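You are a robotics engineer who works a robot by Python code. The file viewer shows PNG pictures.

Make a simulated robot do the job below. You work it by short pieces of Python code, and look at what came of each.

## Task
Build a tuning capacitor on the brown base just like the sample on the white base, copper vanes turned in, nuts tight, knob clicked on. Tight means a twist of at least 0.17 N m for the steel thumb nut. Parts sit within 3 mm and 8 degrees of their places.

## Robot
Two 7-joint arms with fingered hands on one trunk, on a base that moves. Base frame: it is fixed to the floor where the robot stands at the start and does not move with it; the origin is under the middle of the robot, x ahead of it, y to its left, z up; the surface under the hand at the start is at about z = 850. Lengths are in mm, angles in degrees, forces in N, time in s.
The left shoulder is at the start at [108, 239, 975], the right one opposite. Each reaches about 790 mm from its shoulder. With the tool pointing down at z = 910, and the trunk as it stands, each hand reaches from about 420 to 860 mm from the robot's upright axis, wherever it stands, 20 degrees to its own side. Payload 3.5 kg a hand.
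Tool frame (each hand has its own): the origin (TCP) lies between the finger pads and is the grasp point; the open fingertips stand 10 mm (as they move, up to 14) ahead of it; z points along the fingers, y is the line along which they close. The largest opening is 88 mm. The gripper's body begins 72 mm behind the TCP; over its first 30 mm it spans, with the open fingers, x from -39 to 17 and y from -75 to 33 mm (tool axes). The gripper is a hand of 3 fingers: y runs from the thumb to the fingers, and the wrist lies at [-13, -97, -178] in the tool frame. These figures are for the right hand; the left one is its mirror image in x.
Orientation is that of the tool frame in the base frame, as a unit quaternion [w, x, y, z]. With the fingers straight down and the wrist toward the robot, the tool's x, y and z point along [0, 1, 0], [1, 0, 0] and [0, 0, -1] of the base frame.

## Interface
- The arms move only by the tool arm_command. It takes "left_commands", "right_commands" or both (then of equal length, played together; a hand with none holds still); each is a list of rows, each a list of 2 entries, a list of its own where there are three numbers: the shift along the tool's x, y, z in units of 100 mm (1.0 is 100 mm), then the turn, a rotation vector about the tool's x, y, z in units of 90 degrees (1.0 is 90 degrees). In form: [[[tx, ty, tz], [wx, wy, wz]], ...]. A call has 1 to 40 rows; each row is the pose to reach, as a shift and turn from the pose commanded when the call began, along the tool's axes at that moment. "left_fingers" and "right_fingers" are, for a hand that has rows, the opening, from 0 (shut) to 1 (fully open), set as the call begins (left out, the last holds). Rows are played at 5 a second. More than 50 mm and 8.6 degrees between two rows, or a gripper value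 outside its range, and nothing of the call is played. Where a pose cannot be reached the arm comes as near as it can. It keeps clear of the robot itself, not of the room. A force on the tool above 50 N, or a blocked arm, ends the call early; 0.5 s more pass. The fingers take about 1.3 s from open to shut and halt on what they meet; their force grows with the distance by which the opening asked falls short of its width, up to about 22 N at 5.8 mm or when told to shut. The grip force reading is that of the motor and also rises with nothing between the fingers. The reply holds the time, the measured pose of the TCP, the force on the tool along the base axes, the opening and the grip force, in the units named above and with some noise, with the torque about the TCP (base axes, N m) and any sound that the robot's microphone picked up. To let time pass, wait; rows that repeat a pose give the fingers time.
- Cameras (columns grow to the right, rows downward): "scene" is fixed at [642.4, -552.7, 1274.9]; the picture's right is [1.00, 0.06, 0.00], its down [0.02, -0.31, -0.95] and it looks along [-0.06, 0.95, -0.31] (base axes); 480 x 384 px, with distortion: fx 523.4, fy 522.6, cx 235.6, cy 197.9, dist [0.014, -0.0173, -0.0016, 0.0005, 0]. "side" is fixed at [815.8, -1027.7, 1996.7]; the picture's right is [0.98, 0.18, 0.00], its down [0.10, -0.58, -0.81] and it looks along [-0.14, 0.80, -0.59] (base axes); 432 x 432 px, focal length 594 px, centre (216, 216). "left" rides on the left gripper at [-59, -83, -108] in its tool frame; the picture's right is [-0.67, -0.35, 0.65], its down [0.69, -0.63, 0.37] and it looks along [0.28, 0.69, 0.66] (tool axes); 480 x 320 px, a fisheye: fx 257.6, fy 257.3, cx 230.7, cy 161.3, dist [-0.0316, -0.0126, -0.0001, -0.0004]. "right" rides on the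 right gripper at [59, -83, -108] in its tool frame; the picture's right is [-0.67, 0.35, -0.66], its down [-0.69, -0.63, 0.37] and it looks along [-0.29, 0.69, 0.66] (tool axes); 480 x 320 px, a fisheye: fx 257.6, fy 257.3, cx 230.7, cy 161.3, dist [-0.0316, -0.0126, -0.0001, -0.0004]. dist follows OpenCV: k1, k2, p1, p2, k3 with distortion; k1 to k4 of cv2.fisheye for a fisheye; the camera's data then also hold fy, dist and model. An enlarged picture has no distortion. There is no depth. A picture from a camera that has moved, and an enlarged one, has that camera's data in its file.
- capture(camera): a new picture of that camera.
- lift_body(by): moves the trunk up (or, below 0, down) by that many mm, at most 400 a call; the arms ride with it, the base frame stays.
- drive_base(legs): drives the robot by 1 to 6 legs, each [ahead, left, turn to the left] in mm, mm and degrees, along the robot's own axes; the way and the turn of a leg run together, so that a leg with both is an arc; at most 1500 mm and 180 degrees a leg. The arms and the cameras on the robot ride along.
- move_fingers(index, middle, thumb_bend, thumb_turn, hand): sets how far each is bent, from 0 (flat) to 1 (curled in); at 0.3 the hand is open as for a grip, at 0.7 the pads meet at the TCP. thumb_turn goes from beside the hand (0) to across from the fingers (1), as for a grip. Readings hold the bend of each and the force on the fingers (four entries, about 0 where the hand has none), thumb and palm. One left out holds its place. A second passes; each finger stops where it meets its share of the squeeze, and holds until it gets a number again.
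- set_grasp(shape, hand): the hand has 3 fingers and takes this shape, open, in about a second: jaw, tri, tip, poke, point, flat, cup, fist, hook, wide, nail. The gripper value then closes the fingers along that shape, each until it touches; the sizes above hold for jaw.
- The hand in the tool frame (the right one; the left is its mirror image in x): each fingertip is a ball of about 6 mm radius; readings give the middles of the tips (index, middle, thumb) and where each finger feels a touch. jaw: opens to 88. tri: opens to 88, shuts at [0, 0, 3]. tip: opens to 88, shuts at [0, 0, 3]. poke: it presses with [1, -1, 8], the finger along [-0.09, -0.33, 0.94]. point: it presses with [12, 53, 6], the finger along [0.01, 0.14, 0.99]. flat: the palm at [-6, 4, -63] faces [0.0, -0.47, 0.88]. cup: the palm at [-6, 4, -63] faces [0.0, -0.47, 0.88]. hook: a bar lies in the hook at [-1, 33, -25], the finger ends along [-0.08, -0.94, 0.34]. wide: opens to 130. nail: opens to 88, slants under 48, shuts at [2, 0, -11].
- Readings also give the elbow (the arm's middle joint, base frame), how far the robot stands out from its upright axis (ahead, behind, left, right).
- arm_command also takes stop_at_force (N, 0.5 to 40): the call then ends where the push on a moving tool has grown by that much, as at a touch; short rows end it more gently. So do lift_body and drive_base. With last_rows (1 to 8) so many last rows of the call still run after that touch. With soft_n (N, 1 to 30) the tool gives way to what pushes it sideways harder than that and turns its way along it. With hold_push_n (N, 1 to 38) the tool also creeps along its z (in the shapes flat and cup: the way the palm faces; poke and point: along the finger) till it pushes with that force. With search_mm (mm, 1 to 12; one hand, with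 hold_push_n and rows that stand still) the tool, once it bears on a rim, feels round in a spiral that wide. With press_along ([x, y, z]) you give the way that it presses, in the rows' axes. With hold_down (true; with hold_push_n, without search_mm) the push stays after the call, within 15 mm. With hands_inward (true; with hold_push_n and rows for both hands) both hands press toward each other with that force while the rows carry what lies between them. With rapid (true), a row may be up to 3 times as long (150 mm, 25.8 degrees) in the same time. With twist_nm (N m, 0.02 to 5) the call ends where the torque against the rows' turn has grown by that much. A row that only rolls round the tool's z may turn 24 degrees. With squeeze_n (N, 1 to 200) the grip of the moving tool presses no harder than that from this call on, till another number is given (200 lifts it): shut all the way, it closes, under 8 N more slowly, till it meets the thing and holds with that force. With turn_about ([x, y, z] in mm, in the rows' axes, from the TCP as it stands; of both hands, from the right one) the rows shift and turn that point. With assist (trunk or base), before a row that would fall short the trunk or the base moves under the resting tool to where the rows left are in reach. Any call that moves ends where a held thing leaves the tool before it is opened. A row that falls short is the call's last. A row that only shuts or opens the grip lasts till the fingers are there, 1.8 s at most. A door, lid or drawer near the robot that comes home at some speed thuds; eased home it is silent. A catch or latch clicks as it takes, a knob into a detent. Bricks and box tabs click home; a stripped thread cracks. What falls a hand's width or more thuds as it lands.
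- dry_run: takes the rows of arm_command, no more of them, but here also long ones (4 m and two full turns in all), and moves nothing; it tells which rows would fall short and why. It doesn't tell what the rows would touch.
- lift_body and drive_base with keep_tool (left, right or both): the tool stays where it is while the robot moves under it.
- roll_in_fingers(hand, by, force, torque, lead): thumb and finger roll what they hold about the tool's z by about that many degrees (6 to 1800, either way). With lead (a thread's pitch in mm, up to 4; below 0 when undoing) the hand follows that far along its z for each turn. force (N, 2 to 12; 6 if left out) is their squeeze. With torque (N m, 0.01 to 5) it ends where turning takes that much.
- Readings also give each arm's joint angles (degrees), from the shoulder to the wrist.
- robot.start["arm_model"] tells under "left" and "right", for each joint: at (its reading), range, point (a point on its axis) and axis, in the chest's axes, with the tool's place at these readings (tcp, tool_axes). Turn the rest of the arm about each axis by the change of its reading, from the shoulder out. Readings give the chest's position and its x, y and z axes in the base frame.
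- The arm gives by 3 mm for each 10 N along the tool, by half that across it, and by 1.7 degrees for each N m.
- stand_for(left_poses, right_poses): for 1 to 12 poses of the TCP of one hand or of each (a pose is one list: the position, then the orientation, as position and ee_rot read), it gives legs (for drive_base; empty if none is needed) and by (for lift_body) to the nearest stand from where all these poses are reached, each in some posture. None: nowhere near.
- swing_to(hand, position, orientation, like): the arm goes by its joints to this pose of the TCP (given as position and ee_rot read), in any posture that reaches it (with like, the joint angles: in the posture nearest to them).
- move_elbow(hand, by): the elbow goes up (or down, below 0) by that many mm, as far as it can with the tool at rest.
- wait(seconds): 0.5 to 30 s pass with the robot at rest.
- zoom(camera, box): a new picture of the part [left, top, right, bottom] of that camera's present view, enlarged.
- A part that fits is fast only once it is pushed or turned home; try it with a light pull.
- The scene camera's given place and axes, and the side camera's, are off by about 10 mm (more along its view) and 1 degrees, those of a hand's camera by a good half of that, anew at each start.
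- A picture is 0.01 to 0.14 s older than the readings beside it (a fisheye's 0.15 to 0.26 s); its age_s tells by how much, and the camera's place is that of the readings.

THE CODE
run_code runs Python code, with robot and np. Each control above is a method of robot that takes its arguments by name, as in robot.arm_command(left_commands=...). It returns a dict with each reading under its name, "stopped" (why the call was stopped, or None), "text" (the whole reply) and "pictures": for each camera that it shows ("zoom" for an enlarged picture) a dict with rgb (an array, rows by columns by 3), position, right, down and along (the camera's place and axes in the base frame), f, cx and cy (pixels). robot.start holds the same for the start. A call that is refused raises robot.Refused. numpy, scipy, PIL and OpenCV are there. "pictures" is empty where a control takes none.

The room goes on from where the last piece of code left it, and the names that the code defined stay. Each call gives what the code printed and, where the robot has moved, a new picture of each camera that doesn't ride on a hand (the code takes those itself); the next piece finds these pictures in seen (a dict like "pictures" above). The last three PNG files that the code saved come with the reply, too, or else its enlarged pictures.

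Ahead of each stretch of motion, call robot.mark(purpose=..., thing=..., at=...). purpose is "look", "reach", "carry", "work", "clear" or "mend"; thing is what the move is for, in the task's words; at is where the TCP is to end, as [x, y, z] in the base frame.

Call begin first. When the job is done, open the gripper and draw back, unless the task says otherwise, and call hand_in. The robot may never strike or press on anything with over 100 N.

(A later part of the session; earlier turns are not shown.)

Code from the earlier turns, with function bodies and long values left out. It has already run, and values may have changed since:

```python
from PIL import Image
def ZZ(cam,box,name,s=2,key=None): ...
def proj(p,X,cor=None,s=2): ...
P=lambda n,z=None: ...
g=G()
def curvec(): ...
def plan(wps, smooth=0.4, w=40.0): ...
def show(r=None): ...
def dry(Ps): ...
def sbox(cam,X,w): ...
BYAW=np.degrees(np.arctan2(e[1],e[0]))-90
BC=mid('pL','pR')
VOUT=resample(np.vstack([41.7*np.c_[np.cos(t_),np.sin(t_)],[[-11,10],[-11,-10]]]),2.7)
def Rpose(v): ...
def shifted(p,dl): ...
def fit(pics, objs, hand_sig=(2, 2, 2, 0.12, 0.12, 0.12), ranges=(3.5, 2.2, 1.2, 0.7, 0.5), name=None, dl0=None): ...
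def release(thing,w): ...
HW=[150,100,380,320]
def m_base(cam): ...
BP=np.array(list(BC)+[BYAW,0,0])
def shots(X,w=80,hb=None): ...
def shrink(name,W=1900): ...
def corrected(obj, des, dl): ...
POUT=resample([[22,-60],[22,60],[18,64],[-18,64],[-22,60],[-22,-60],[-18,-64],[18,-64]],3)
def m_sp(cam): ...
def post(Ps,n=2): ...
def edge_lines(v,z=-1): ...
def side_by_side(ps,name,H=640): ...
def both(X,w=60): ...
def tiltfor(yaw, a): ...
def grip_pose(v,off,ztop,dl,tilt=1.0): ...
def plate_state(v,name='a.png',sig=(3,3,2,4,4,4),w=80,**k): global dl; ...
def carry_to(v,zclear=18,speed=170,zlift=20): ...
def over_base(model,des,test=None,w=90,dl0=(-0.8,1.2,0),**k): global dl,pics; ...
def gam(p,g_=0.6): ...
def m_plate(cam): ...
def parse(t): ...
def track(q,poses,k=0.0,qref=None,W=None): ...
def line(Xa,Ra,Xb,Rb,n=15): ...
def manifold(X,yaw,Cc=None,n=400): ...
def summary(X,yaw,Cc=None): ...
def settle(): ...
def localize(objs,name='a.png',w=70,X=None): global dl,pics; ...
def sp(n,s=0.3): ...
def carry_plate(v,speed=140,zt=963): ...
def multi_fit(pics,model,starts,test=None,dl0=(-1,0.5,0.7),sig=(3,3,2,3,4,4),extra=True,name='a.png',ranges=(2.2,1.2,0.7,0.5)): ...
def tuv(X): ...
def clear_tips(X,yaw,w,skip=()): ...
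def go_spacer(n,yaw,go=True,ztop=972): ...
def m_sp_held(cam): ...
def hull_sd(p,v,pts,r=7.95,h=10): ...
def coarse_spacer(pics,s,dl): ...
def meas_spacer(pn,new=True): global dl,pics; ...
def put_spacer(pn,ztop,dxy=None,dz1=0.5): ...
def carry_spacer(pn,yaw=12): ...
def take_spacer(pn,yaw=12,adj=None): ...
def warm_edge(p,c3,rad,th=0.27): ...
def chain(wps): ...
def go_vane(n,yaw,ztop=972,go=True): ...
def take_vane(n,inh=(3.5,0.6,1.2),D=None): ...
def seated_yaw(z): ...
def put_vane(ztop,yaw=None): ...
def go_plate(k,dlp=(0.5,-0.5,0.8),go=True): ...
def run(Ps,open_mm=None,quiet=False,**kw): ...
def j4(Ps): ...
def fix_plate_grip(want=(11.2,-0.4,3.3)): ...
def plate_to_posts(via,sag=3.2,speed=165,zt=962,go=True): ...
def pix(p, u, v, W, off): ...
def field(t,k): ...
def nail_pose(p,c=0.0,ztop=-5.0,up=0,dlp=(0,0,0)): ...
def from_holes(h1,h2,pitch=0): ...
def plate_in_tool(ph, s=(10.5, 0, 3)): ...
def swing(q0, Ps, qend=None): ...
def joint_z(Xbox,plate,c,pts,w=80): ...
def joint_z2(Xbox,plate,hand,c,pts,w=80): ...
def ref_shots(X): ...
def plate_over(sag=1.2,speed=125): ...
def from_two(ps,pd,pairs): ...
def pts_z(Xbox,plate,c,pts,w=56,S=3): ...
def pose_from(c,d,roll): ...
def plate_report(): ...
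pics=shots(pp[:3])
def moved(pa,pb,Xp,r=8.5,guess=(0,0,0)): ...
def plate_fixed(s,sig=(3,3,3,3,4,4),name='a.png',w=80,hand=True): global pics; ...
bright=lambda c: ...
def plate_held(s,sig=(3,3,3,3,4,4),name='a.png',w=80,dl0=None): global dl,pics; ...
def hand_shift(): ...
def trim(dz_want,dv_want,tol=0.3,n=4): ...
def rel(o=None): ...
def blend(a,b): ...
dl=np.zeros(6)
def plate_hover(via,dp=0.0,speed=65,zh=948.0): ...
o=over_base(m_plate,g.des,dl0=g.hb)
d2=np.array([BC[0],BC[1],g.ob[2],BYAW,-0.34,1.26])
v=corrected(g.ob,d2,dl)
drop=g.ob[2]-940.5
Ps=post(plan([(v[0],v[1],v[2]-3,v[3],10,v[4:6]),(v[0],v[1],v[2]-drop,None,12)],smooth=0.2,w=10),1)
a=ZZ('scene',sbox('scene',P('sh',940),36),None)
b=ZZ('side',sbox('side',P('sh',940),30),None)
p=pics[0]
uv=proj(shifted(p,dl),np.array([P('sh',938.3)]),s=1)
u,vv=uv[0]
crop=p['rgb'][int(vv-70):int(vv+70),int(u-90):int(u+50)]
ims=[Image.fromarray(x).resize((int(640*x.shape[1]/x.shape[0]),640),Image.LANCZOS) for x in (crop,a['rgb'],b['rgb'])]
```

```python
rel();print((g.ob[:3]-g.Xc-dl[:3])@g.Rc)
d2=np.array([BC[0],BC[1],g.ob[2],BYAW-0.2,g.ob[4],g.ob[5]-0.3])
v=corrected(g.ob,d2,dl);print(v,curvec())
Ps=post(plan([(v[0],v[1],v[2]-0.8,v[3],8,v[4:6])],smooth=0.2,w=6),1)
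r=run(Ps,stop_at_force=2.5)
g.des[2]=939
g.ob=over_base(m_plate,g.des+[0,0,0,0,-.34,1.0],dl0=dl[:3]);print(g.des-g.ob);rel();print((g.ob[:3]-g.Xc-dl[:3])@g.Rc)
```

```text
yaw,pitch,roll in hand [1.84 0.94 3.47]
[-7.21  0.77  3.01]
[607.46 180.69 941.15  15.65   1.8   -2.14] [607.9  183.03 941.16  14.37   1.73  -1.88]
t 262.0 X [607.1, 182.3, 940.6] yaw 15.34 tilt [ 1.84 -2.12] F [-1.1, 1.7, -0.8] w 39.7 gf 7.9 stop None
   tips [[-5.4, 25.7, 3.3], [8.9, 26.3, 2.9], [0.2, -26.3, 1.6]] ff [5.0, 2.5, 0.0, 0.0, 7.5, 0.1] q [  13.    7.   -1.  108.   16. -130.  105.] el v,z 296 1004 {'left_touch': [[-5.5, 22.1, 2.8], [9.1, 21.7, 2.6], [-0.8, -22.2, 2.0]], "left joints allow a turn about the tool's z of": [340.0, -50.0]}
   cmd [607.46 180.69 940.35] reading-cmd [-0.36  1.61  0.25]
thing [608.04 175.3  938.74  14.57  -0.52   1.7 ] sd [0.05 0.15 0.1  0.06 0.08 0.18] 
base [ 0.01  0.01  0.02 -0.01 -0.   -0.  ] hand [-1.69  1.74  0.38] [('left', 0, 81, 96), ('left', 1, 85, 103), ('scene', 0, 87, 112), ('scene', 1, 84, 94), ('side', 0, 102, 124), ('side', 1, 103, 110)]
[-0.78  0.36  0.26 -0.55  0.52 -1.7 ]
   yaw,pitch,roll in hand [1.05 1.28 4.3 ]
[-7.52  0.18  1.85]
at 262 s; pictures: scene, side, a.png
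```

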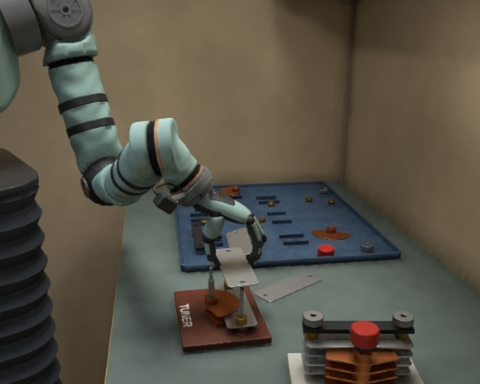

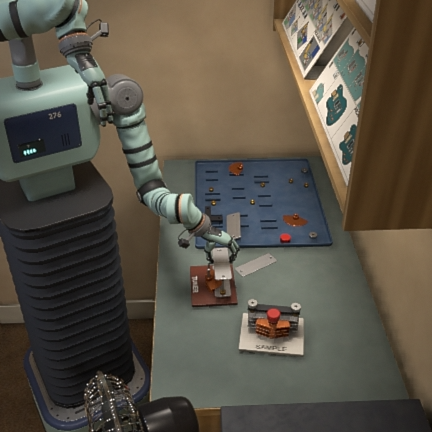

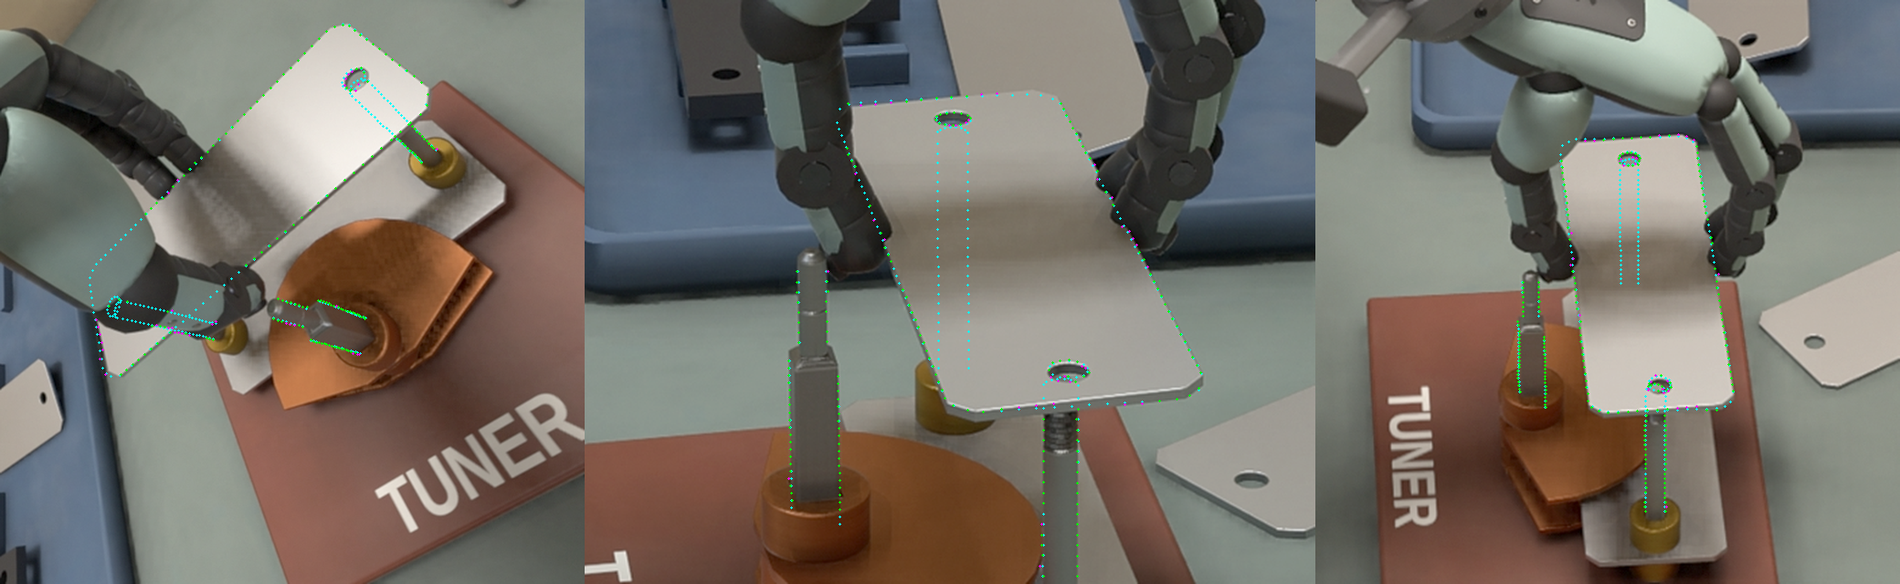

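```python
d2=np.array([BC[0]+0.1,BC[1]-0.1,g.ob[2],BYAW+0.2,g.ob[4]+0.2,g.ob[5]])
v=corrected(g.ob,d2,dl);print(v,curvec())
Ps=post(plan([(v[0],v[1],v[2]-0.2,v[3],3,v[4:6]),(v[0],v[1],v[2]-4.0,None,7)],smooth=0.2,w=6),1)
r=run(Ps,stop_at_force=2.0)
g.des[2]=934.8
g.ob=over_base(m_plate,g.des+[0,0,0,0,-.34,1.0],dl0=dl[:3]);print(g.des-g.ob);rel();print((g.ob[:3]-g.Xc-dl[:3])@g.Rc)
```

```text
[606.82 180.96 940.37  15.26   1.98  -2.16] [607.46 180.69 940.35  15.62   1.8   -2.14]
t 263.6 X [605.3, 181.3, 939.8] yaw 15.25 tilt [ 1.84 -2.12] F [-0.1, 0.3, 0.2] w 40.1 gf 8.0 stop stopped in row 5 (left hand): the force on the tool changed by as much as was asked; the commanded pose now lies on the row's line, as far along as the tool got
   tips [[-5.4, 25.7, 3.3], [8.9, 26.3, 2.9], [0.2, -26.3, 1.6]] ff [4.9, 2.5, 0.0, 0.0, 7.5, 0.0] q [  13.    7.   -1.  108.   16. -129.  105.] el v,z 302 1001 {'left_touch': [[-5.4, 22.2, 2.7], [8.9, 21.6, 2.7], [0.1, -21.4, 2.7]], "left joints allow a turn about the tool's z of": [340.0, -50.0], 'stopped in row 5 (left hand)': "the force on the tool changed by as much as was asked; the commanded pose now lies on the row's line, as far along as the tool got"}
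   cmd [605.3 181.3 939.8] reading-cmd [-1.52  0.34  3.43]
thing [606.91 175.18 936.88  14.46   0.99   1.27] sd [0.05 0.14 0.1  0.06 0.09 0.25] 
base [ 0.    0.05  0.04  0.   -0.   -0.  ] hand [-0.31  0.64 -0.05] [('left', 0, 78, 101), ('left', 1, 90, 104), ('scene', 0, 77, 117), ('scene', 1, 87, 103), ('side', 0, 109, 127), ('side', 1, 108, 113)]
[ 0.35  0.48 -2.08 -0.44 -0.99 -1.27]
   yaw,pitch,roll in hand [ 0.85 -0.03  3.5 ]
[-7.09 -0.05  2.72]
at 264 s; pictures: scene, side, a.png
```

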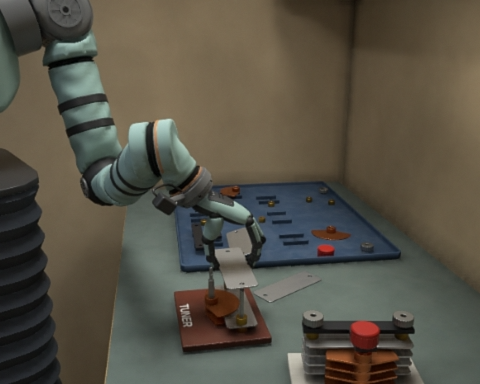

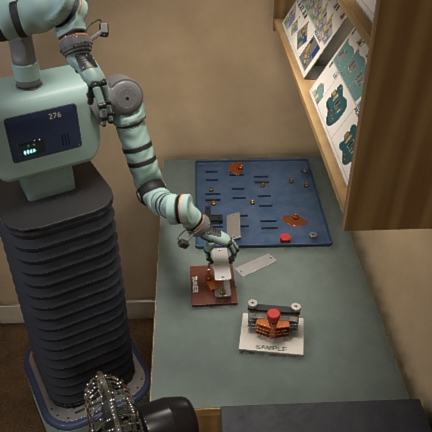

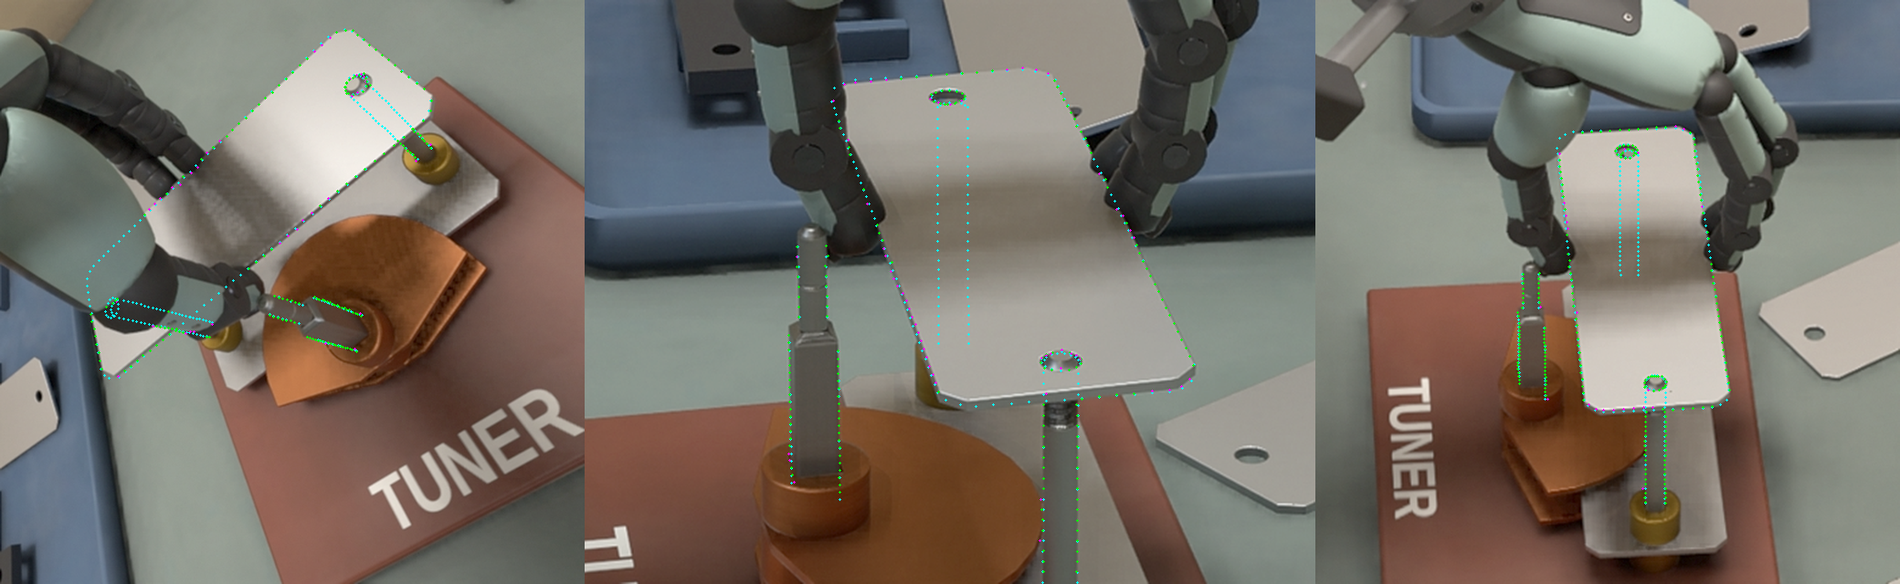

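```python
c=curvec();print(c)
Ps=post(plan([(c[0]+0.5,c[1]+0.3,c[2]-0.3,c[3]-0.35,3),(c[0]+0.5,c[1]+0.3,c[2]-4.0,None,7)],smooth=0.2,w=6),1)
r=run(Ps,stop_at_force=3.0)
g.des[2]=933
g.ob=over_base(m_plate,g.des+[0,0,0,0,-.34,1.0],dl0=dl[:3]);print(g.des-g.ob);rel();print((g.ob[:3]-g.Xc-dl[:3])@g.Rc)
```

```text
[605.3  181.3  939.8   15.25   1.84  -2.12]
t 264.9 X [606.0, 182.4, 933.4] yaw 14.76 tilt [ 1.9  -2.04] F [0.3, 0.3, 0.0] w 40.1 gf 7.6 stop None
   tips [[-5.4, 25.7, 3.3], [8.9, 26.3, 2.9], [0.2, -26.3, 1.6]] ff [4.9, 2.6, 0.0, 0.0, 8.2, 0.1] q [  13.    7.   -2.  107.   16. -128.  105.] el v,z 307 1002 {'left_touch': [[-5.3, 21.8, 3.0], [8.5, 22.3, 2.5], [-0.1, -23.6, 2.0]], "left joints allow a turn about the tool's z of": [340.0, -50.0]}
   cmd [605.8 181.6 935.8] reading-cmd [ 0.2  0.8 -2.4]
thing [607.67 175.31 933.6   14.     0.3    1.11] sd [0.05 0.13 0.1  0.06 0.08 0.21] 
base [ 0.   -0.   -0.05 -0.01  0.   -0.  ] hand [-1.21  0.76  0.94] [('left', 0, 93, 102), ('left', 1, 80, 104), ('scene', 0, 75, 120), ('scene', 1, 99, 106), ('side', 0, 106, 124), ('side', 1, 110, 118)]
[-0.41  0.35 -0.6   0.02 -0.3  -1.11]
   yaw,pitch,roll in hand [0.9  0.71 3.51]
[-7.66  1.03  3.02]
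at 265 s; pictures: scene, side, a.png
```

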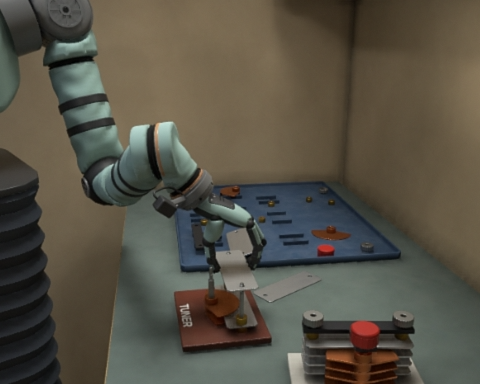

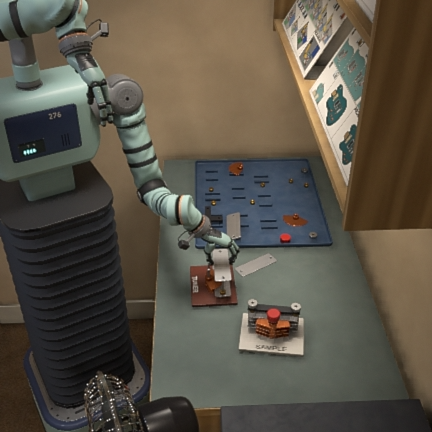

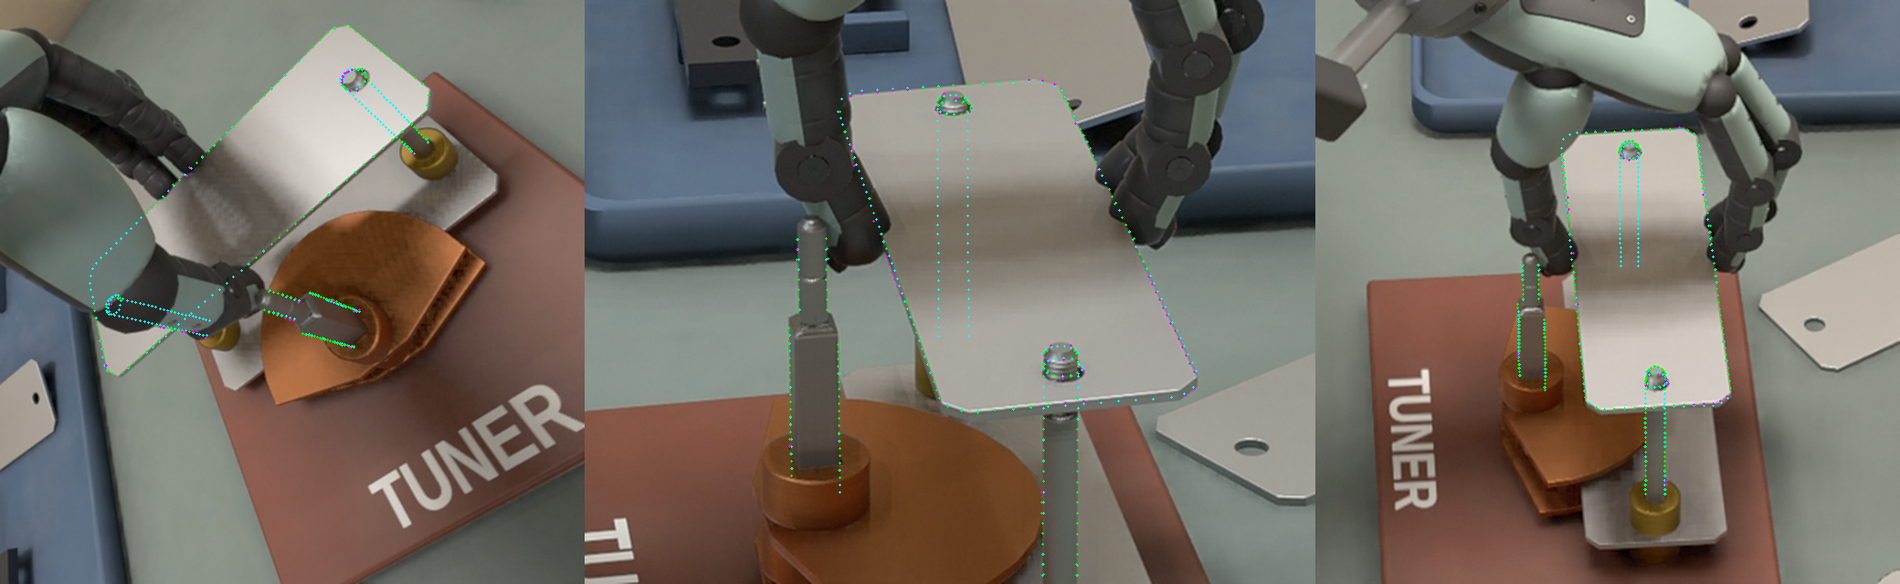

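```python
release('stator plate',48);show()
pics=shots(np.array([*BC[:2],900]),w=100)
o,_,sd=fit(pics[1:],[(m_plate,[*BC[:2],886.6,BYAW,0,0],(.5,.5,3,.5,3,3),None),(m_base,BP,(.3,.3,.1,.3,.01,.01),None)],name='a.png');shrink('a.png');print(o[0],o[1]-BP,g.fitinfo)
```

```text
t 266.0 X [607.0, 182.8, 933.9] yaw 14.76 tilt [ 1.9  -2.04] F [0.5, 0.2, 0.0] w 45.9 gf 0.0 stop None
   tips [[-5.2, 29.2, 3.0], [8.9, 30.7, 3.3], [0.7, -28.9, 2.0]] ff [0.0, 0.1, 0.0, 0.0, 0.9, 0.0] q [  13.    8.   -2.  107.   16. -128.  105.] el v,z 307 1002 {'left_touch': [None, None, [-4.2, -33.9, -2.9]], "left joints allow a turn about the tool's z of": [340.0, -50.0]}
[606.78 175.64 885.36  13.95   0.02   5.08] [ 0.02  0.06 -0.02 -0.04  0.    0.  ] [('scene', 0, 32, 39), ('scene', 1, 101, 112), ('side', 0, 39, 57), ('side', 1, 108, 118)]
at 266 s; pictures: scene, side, a.png
```

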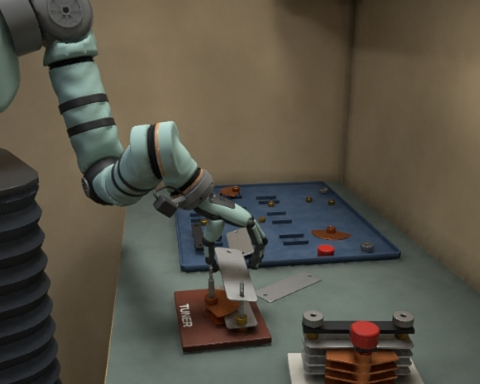

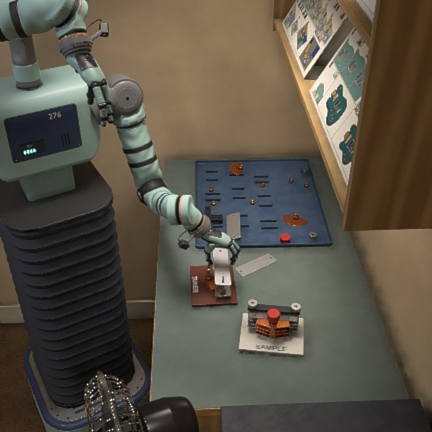

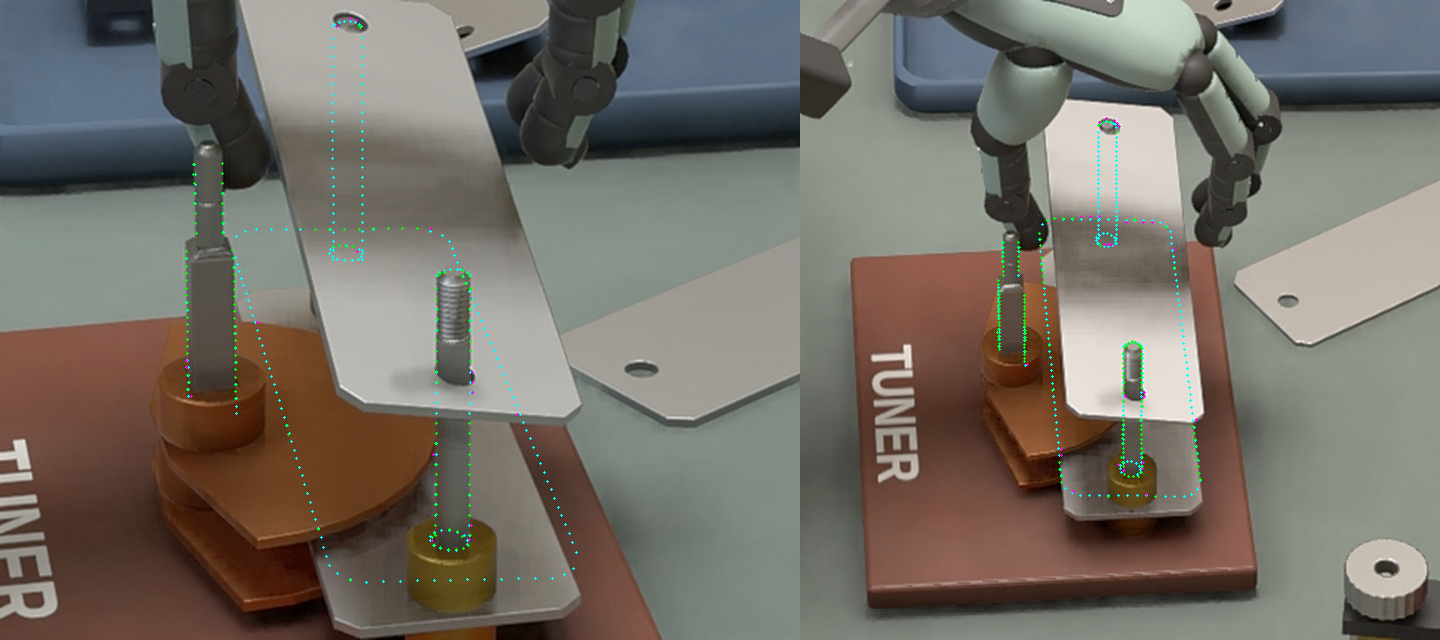

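```python
pics=shots(np.array([*BC[:2],925]),w=90)
s=[*BC[:2],927.5,BYAW,10*0.97-0.24*10,10*0.24+10*0.97]
o,d_,sd=fit(pics,[(m_plate,s,(.7,.7,3,1,5,8),None),(m_base,BP,(.1,.1,.1,.1,.01,.01),None)],name='a.png',dl0=dl[:3],ranges=(5,3.5,2.2,1.2,.7,.5));shrink('a.png');print(o[0],d_[:3],g.fitinfo)
R=Rpose(o[0]);print('holes',o[0][:3]+R[:,1]*53.8,o[0][:3]-R[:,1]*53.8,'pitch,roll',np.degrees(np.arcsin([R[2,1],-R[2,0]])))
a=ZZ('scene',sbox('scene',P('pL',936),30),None);b=ZZ('side',sbox('side',P('pL',936),24),None)
Image.fromarray(np.hstack([np.array(Image.fromarray(x['rgb']).resize((int(600*x['rgb'].shape[1]/x['rgb'].shape[0]),600),Image.LANCZOS)) for x in (a,b)])).save('b.png')
```

```text
[608.09 175.76 927.2   15.06   6.46  15.82] [-0.73  1.66  0.82] [('left', 0, 87, 99), ('left', 1, 86, 101), ('scene', 0, 104, 131), ('scene', 1, 92, 101), ('side', 0, 119, 134), ('side', 1, 107, 116)]
holes [595.44 227.17 936.78] [620.74 124.35 917.63] pitch,roll [10.25 13.52]
at 266 s; pictures: a.png, b.png
```

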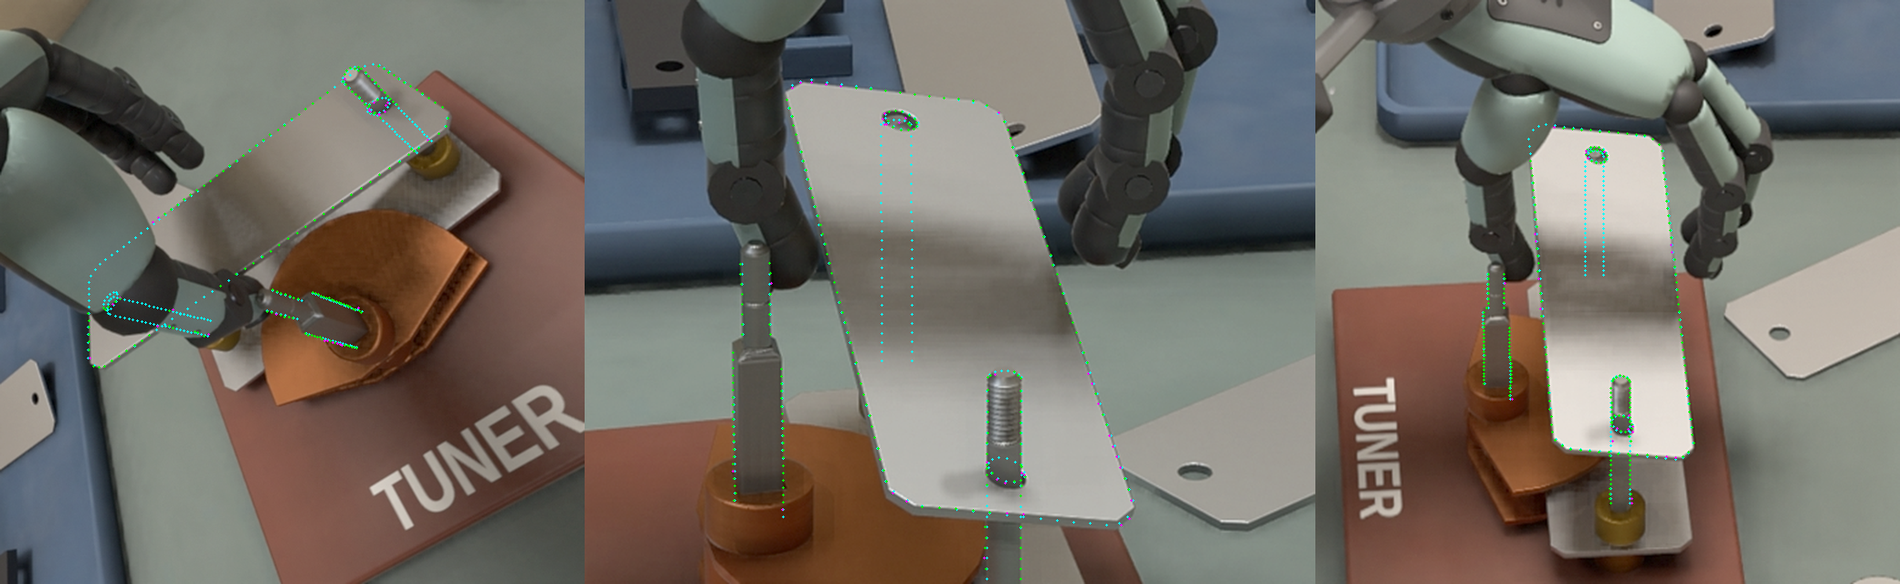

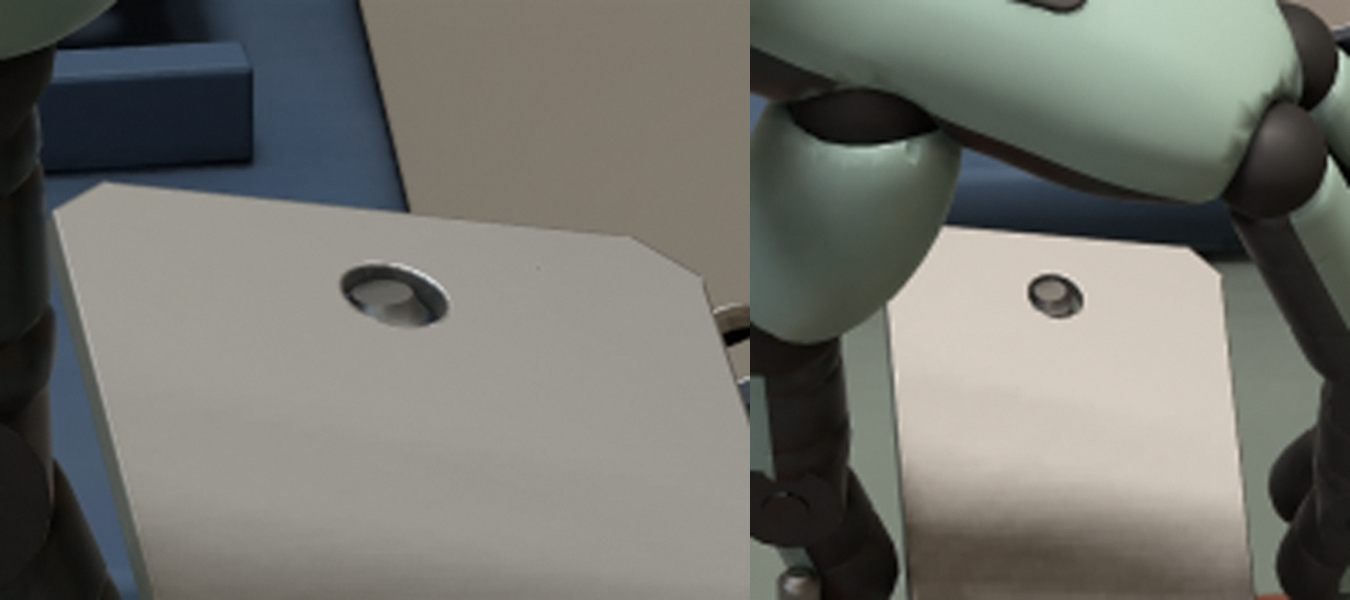

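```python
g.ob=o[0]
X=np.array([*BC[:2],932])+np.array([-22*.97-8*.24,-22*.24+8*.97,0])
a=ZZ('scene',sbox('scene',X,30),None);b=ZZ('side',sbox('side',X,24),None);c=ZZ('left',[215,185,295,255],None)
Image.fromarray(np.hstack([np.array(Image.fromarray((255*(x['rgb']/255.)**0.7).astype(np.uint8)).resize((int(600*x['rgb'].shape[1]/x['rgb'].shape[0]),600),Image.LANCZOS)) for x in (a,b,c)])).save('b.png')
print(POUT[0][::3].round(1).tolist());print(np.linalg.norm(VOUT[0],axis=1).max())
```

```text
[[22.0, -58.5], [22.0, -49.5], [22.0, -40.5], [22.0, -31.5], [22.0, -22.5], [22.0, -13.5], [22.0, -4.5], [22.0, 4.5], [22.0, 13.5], [22.0, 22.5], [22.0, 31.5], [22.0, 40.5], [22.0, 49.5], [22.0, 58.5], [16.5, 64.0], [7.5, 64.0], [-1.5, 64.0], [-10.5, 64.0], [-19.0, 63.0], [-22.0, 55.5], [-22.0, 46.5], [-22.0, 37.5], [-22.0, 28.5], [-22.0, 19.5], [-22.0, 10.5], [-22.0, 1.5], [-22.0, -7.5], [-22.0, -16.5], [-22.0, -25.5], [-22.0, -34.5], [-22.0, -43.5], [-22.0, -52.5], [-21.0, -61.0], [-13.5, -64.0], [-4.5, -64.0], [4.5, -64.0], [13.5, -64.0], [21.0, -61.0]]
41.67767329776446
at 266 s; pictures: b.png
```

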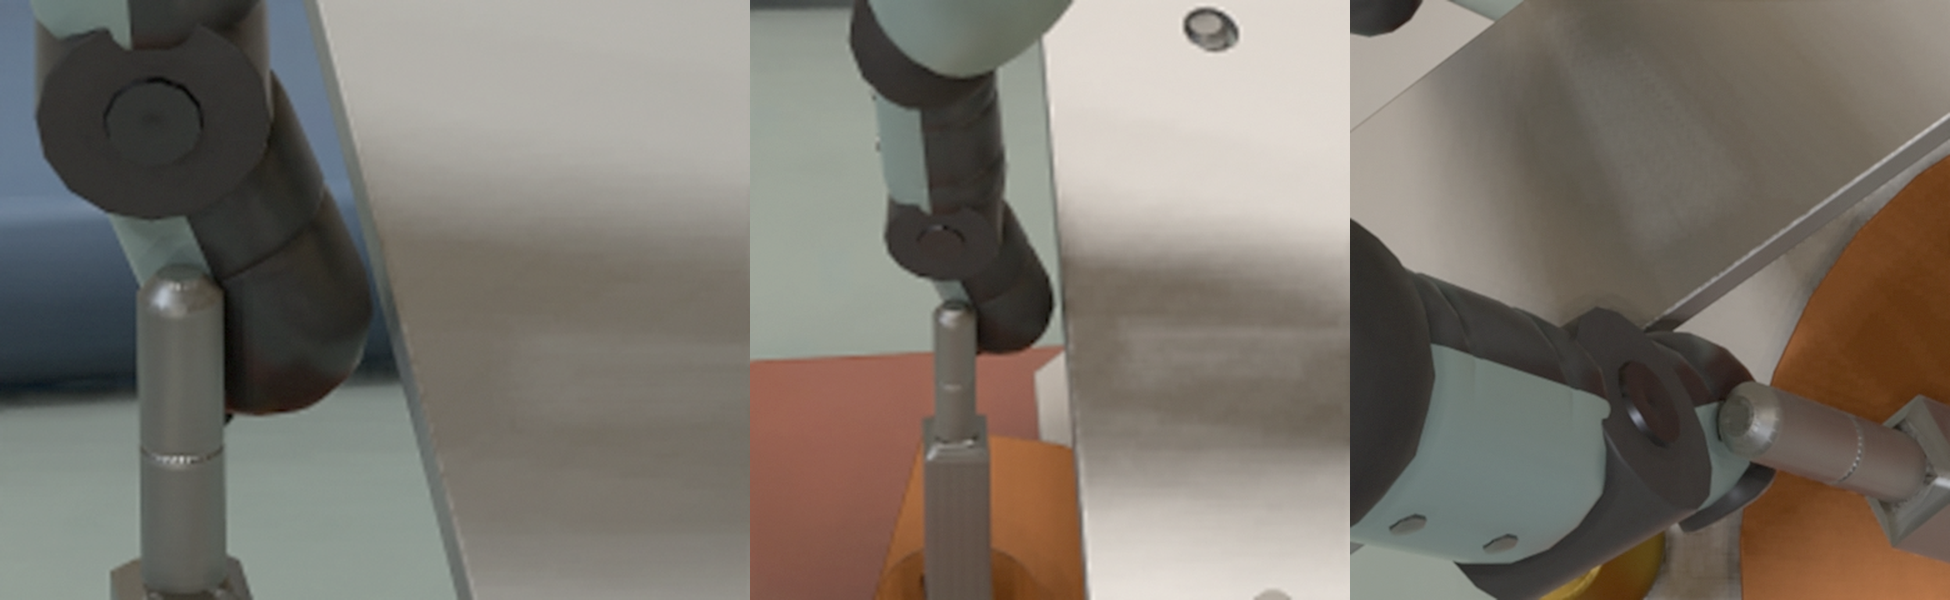

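```python
BU=np.array([np.cos(np.radians(BYAW)),np.sin(np.radians(BYAW)),0]);BV=np.array([-BU[1],BU[0],0])
def B(u,v,z): return np.array([BC[0],BC[1],0])+u*BU+v*BV+[0,0,z]
g.Xc=np.array([606.5,182.5,933.7]);c=curvec();print(c)
tg=B(0,-50,909)-np.array([-1.0,0.8,0.5])
robot.mark(purpose='mend',thing='stator plate',at=list(tg))
up=c[:3]+BV*1.0-BU*0.3+[0,0,20]
Ps=plan([(*up,None,40)],smooth=0.3)
run(Ps,quiet=True)
mid=tg+[0,0,45]
Ps=post(plan([(*(mid+BV*8),BYAW,90,(0,0)),(*(tg+[0,0,30]),None,70),(*tg,None,45)],smooth=0.4),1)
print(dry(Ps).split('\n')[0],j4(Ps).max())
r=run(Ps,open_mm=60)
pics=shots(B(0,-20,920),w=90)
o,dl,sd=fit(pics,[(m_plate,g.ob,(.7,.7,2,1,3,5),None),(m_base,BP,(.1,.1,.1,.1,.01,.01),None)],name='a.png',dl0=dl[:3]);shrink('a.png');print(o[0],dl[:3],g.fitinfo)
```

```text
[606.5  182.5  933.7   14.84   1.84  -2.12]
every row is in reach 108.0
t 269.7 X [620.1, 125.6, 910.1] yaw 13.97 tilt [0.39 0.13] F [0.6, -1.0, 0.7] w 57.8 gf 0.2 stop None
   tips [[-4.9, 36.2, 2.4], [9.0, 35.9, 2.9], [-0.4, -36.1, 2.0]] ff [0.0, 0.1, 0.1, 0.0, 0.1, 0.0] q [  21.   12.   -8.   93.   21. -123.  113.] el v,z 269 1021 {"left joints allow a turn about the tool's z of": [330.0, -80.0]}
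   cmd [620.37 126.35 908.5 ] reading-cmd [-0.27 -0.75  1.6 ]
[607.79 175.72 926.53  15.21   7.66  14.06] [-2.37  0.26  4.21] [('left', 0, 43, 61), ('left', 1, 104, 116), ('scene', 0, 86, 92), ('scene', 1, 55, 66), ('side', 0, 91, 97), ('side', 1, 65, 79)]
at 270 s; pictures: scene, side, a.png
```

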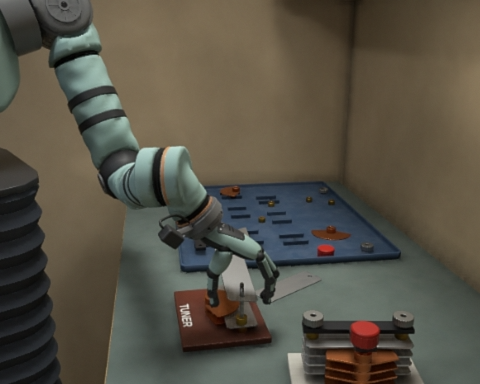

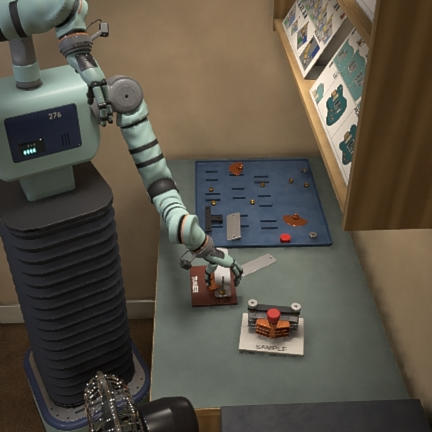

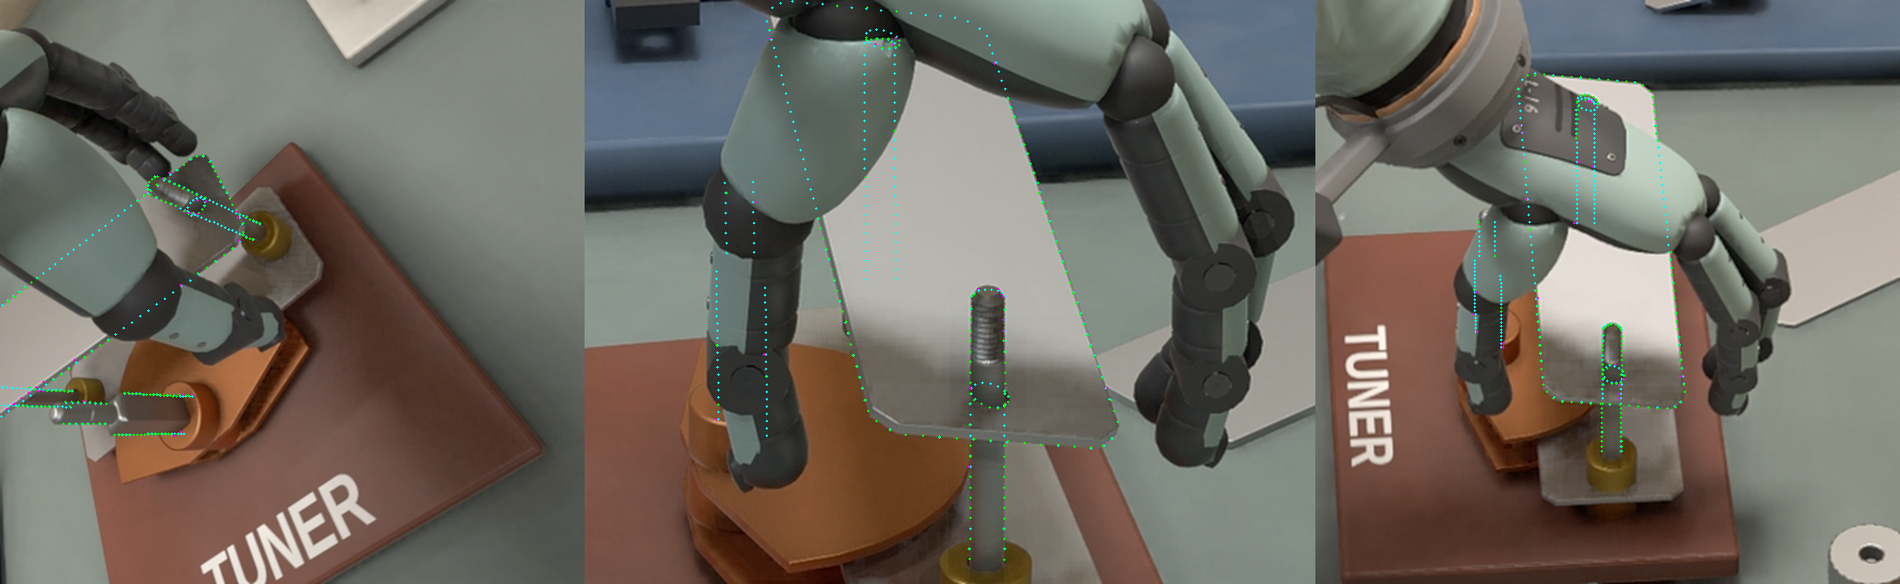

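```python
c=curvec()
Ps=post(plan([(*(c[:3]+BU*0.5+[0,0,-3.5]),None,12)],smooth=0.2),4)
r=run(Ps,open_mm=36,squeeze_n=3)
def look_plate(s,ctr,w=90,sig=(.7,.7,3,1,4,8)):
    global pics
    pics=shots(ctr,w=w)
    o,_,sd=fit(pics[1:],[(m_plate,s,sig,None),(m_base,BP,(.1,.1,.1,.1,.01,.01),None)],name='a.png',ranges=(5,3.5,2.2,1.2,.7,.5));shrink('a.png');R=Rpose(o[0])
    print(o[0],g.fitinfo,'\nholes far',o[0][:3]+R[:,1]*53.8,'near',o[0][:3]-R[:,1]*53.8,'pitch,roll',np.degrees(np.arcsin([R[2,1],-R[2,0]])));return o[0]
g.ob=look_plate(o[0],B(0,-10,920))
```

```text
t 272.0 X [619.7, 125.5, 907.1] yaw 13.97 tilt [0.3 0.2] F [0.3, 0.1, -0.2] w 36.7 gf 0.0 stop None
   tips [[-4.9, 24.8, 2.8], [8.9, 24.1, 2.5], [0.0, -24.8, 2.3]] ff [0.4, 0.1, 0.0, 0.0, 0.1, 0.1] q [  21.   12.   -8.   92.   21. -123.  112.] el v,z 270 1019 {'left_mean force': [0.66, 0.47, -0.07], 'left_touch': [[-5.3, 21.3, -2.3], None, None], 'right_mean force': [0.1, 0.02, 0.03], "left joints allow a turn about the tool's z of": [330.0, -70.0]}
   cmd [620.86 126.47 905.  ] reading-cmd [-1.16 -0.97  2.1 ]
[608.01 175.59 926.7   15.57   6.17  18.93] [('scene', 0, 74, 84), ('scene', 1, 74, 89), ('side', 0, 86, 102), ('side', 1, 80, 97)] 
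holes far [595.26 226.86 936.85] near [620.75 124.31 916.55] pitch,roll [10.87 16.47]
at 272 s; pictures: scene, side, a.png
```

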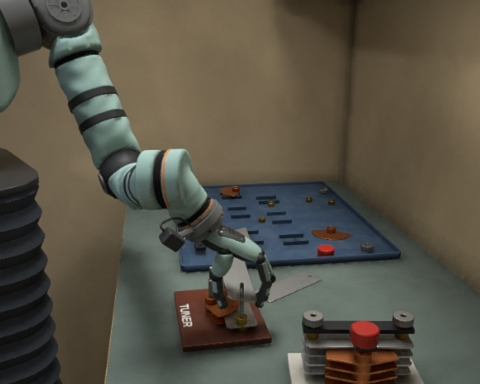

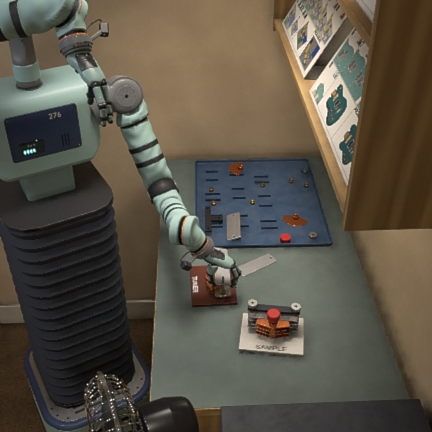

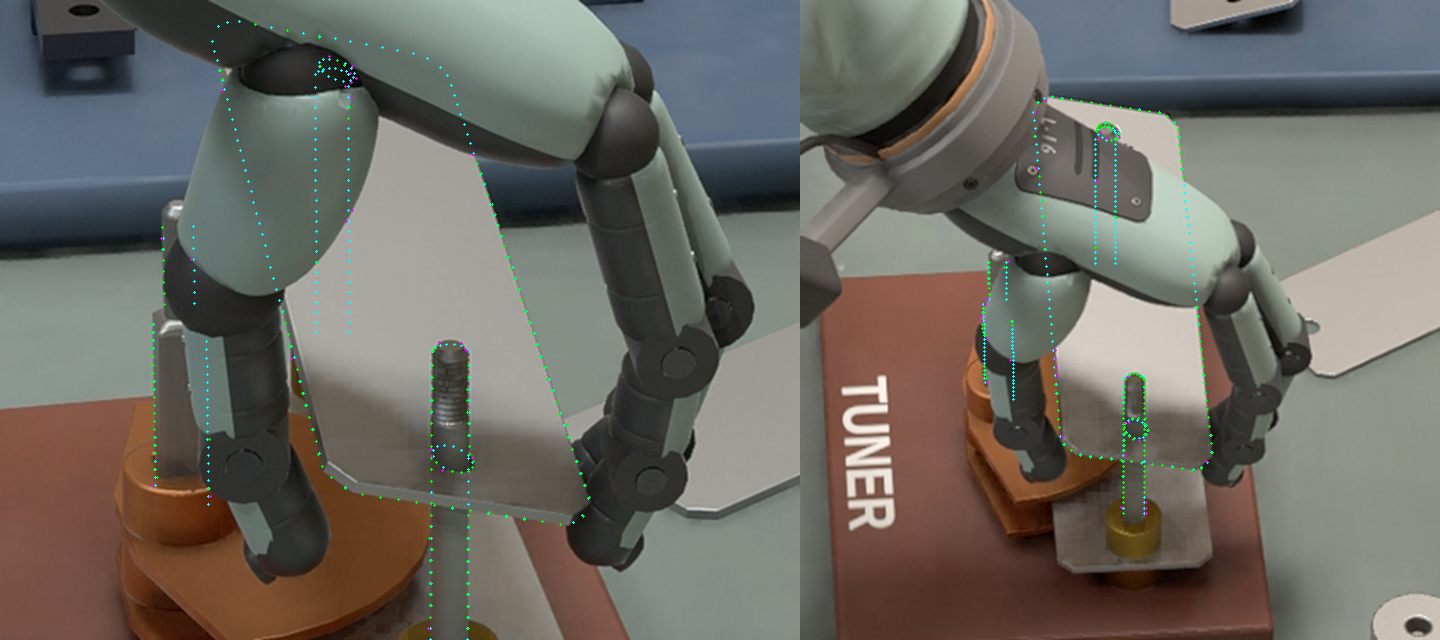

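```python
c=curvec()
Ps=post(plan([(*(c[:3]+[0,0,9]),None,10)],smooth=0.2),1)
r=run(Ps)
s=g.ob.copy();s[2]+=2;s[4:6]=7*BU[:2]+5*BV[:2]
g.ob=look_plate(s,B(0,-10,920))
```

```text
t 273.7 X [620.4, 125.6, 914.0] yaw 13.97 tilt [0.3 0.2] F [0.3, -0.2, -0.4] w 36.6 gf 0.1 stop None
   tips [[-5.0, 23.6, 2.9], [8.9, 24.1, 2.5], [0.0, -24.8, 2.3]] ff [0.5, 0.2, 0.1, 0.1, 0.3, 0.1] q [  21.   12.   -7.   93.   22. -124.  112.] el v,z 270 1022 {'left_touch': [[-4.8, 22.3, -4.6], None, None], "left joints allow a turn about the tool's z of": [330.0, -80.0]}
   cmd [620.86 126.47 914.  ] reading-cmd [-0.46 -0.87  0.  ]
[606.   175.38 931.35  15.68   4.53   8.86] [('scene', 0, 38, 62), ('scene', 1, 84, 99), ('side', 0, 59, 81), ('side', 1, 67, 96)] 
holes far [591.95 226.93 937.66] near [620.04 123.83 925.04] pitch,roll [6.74 7.29]
at 274 s; pictures: scene, side, a.png
```

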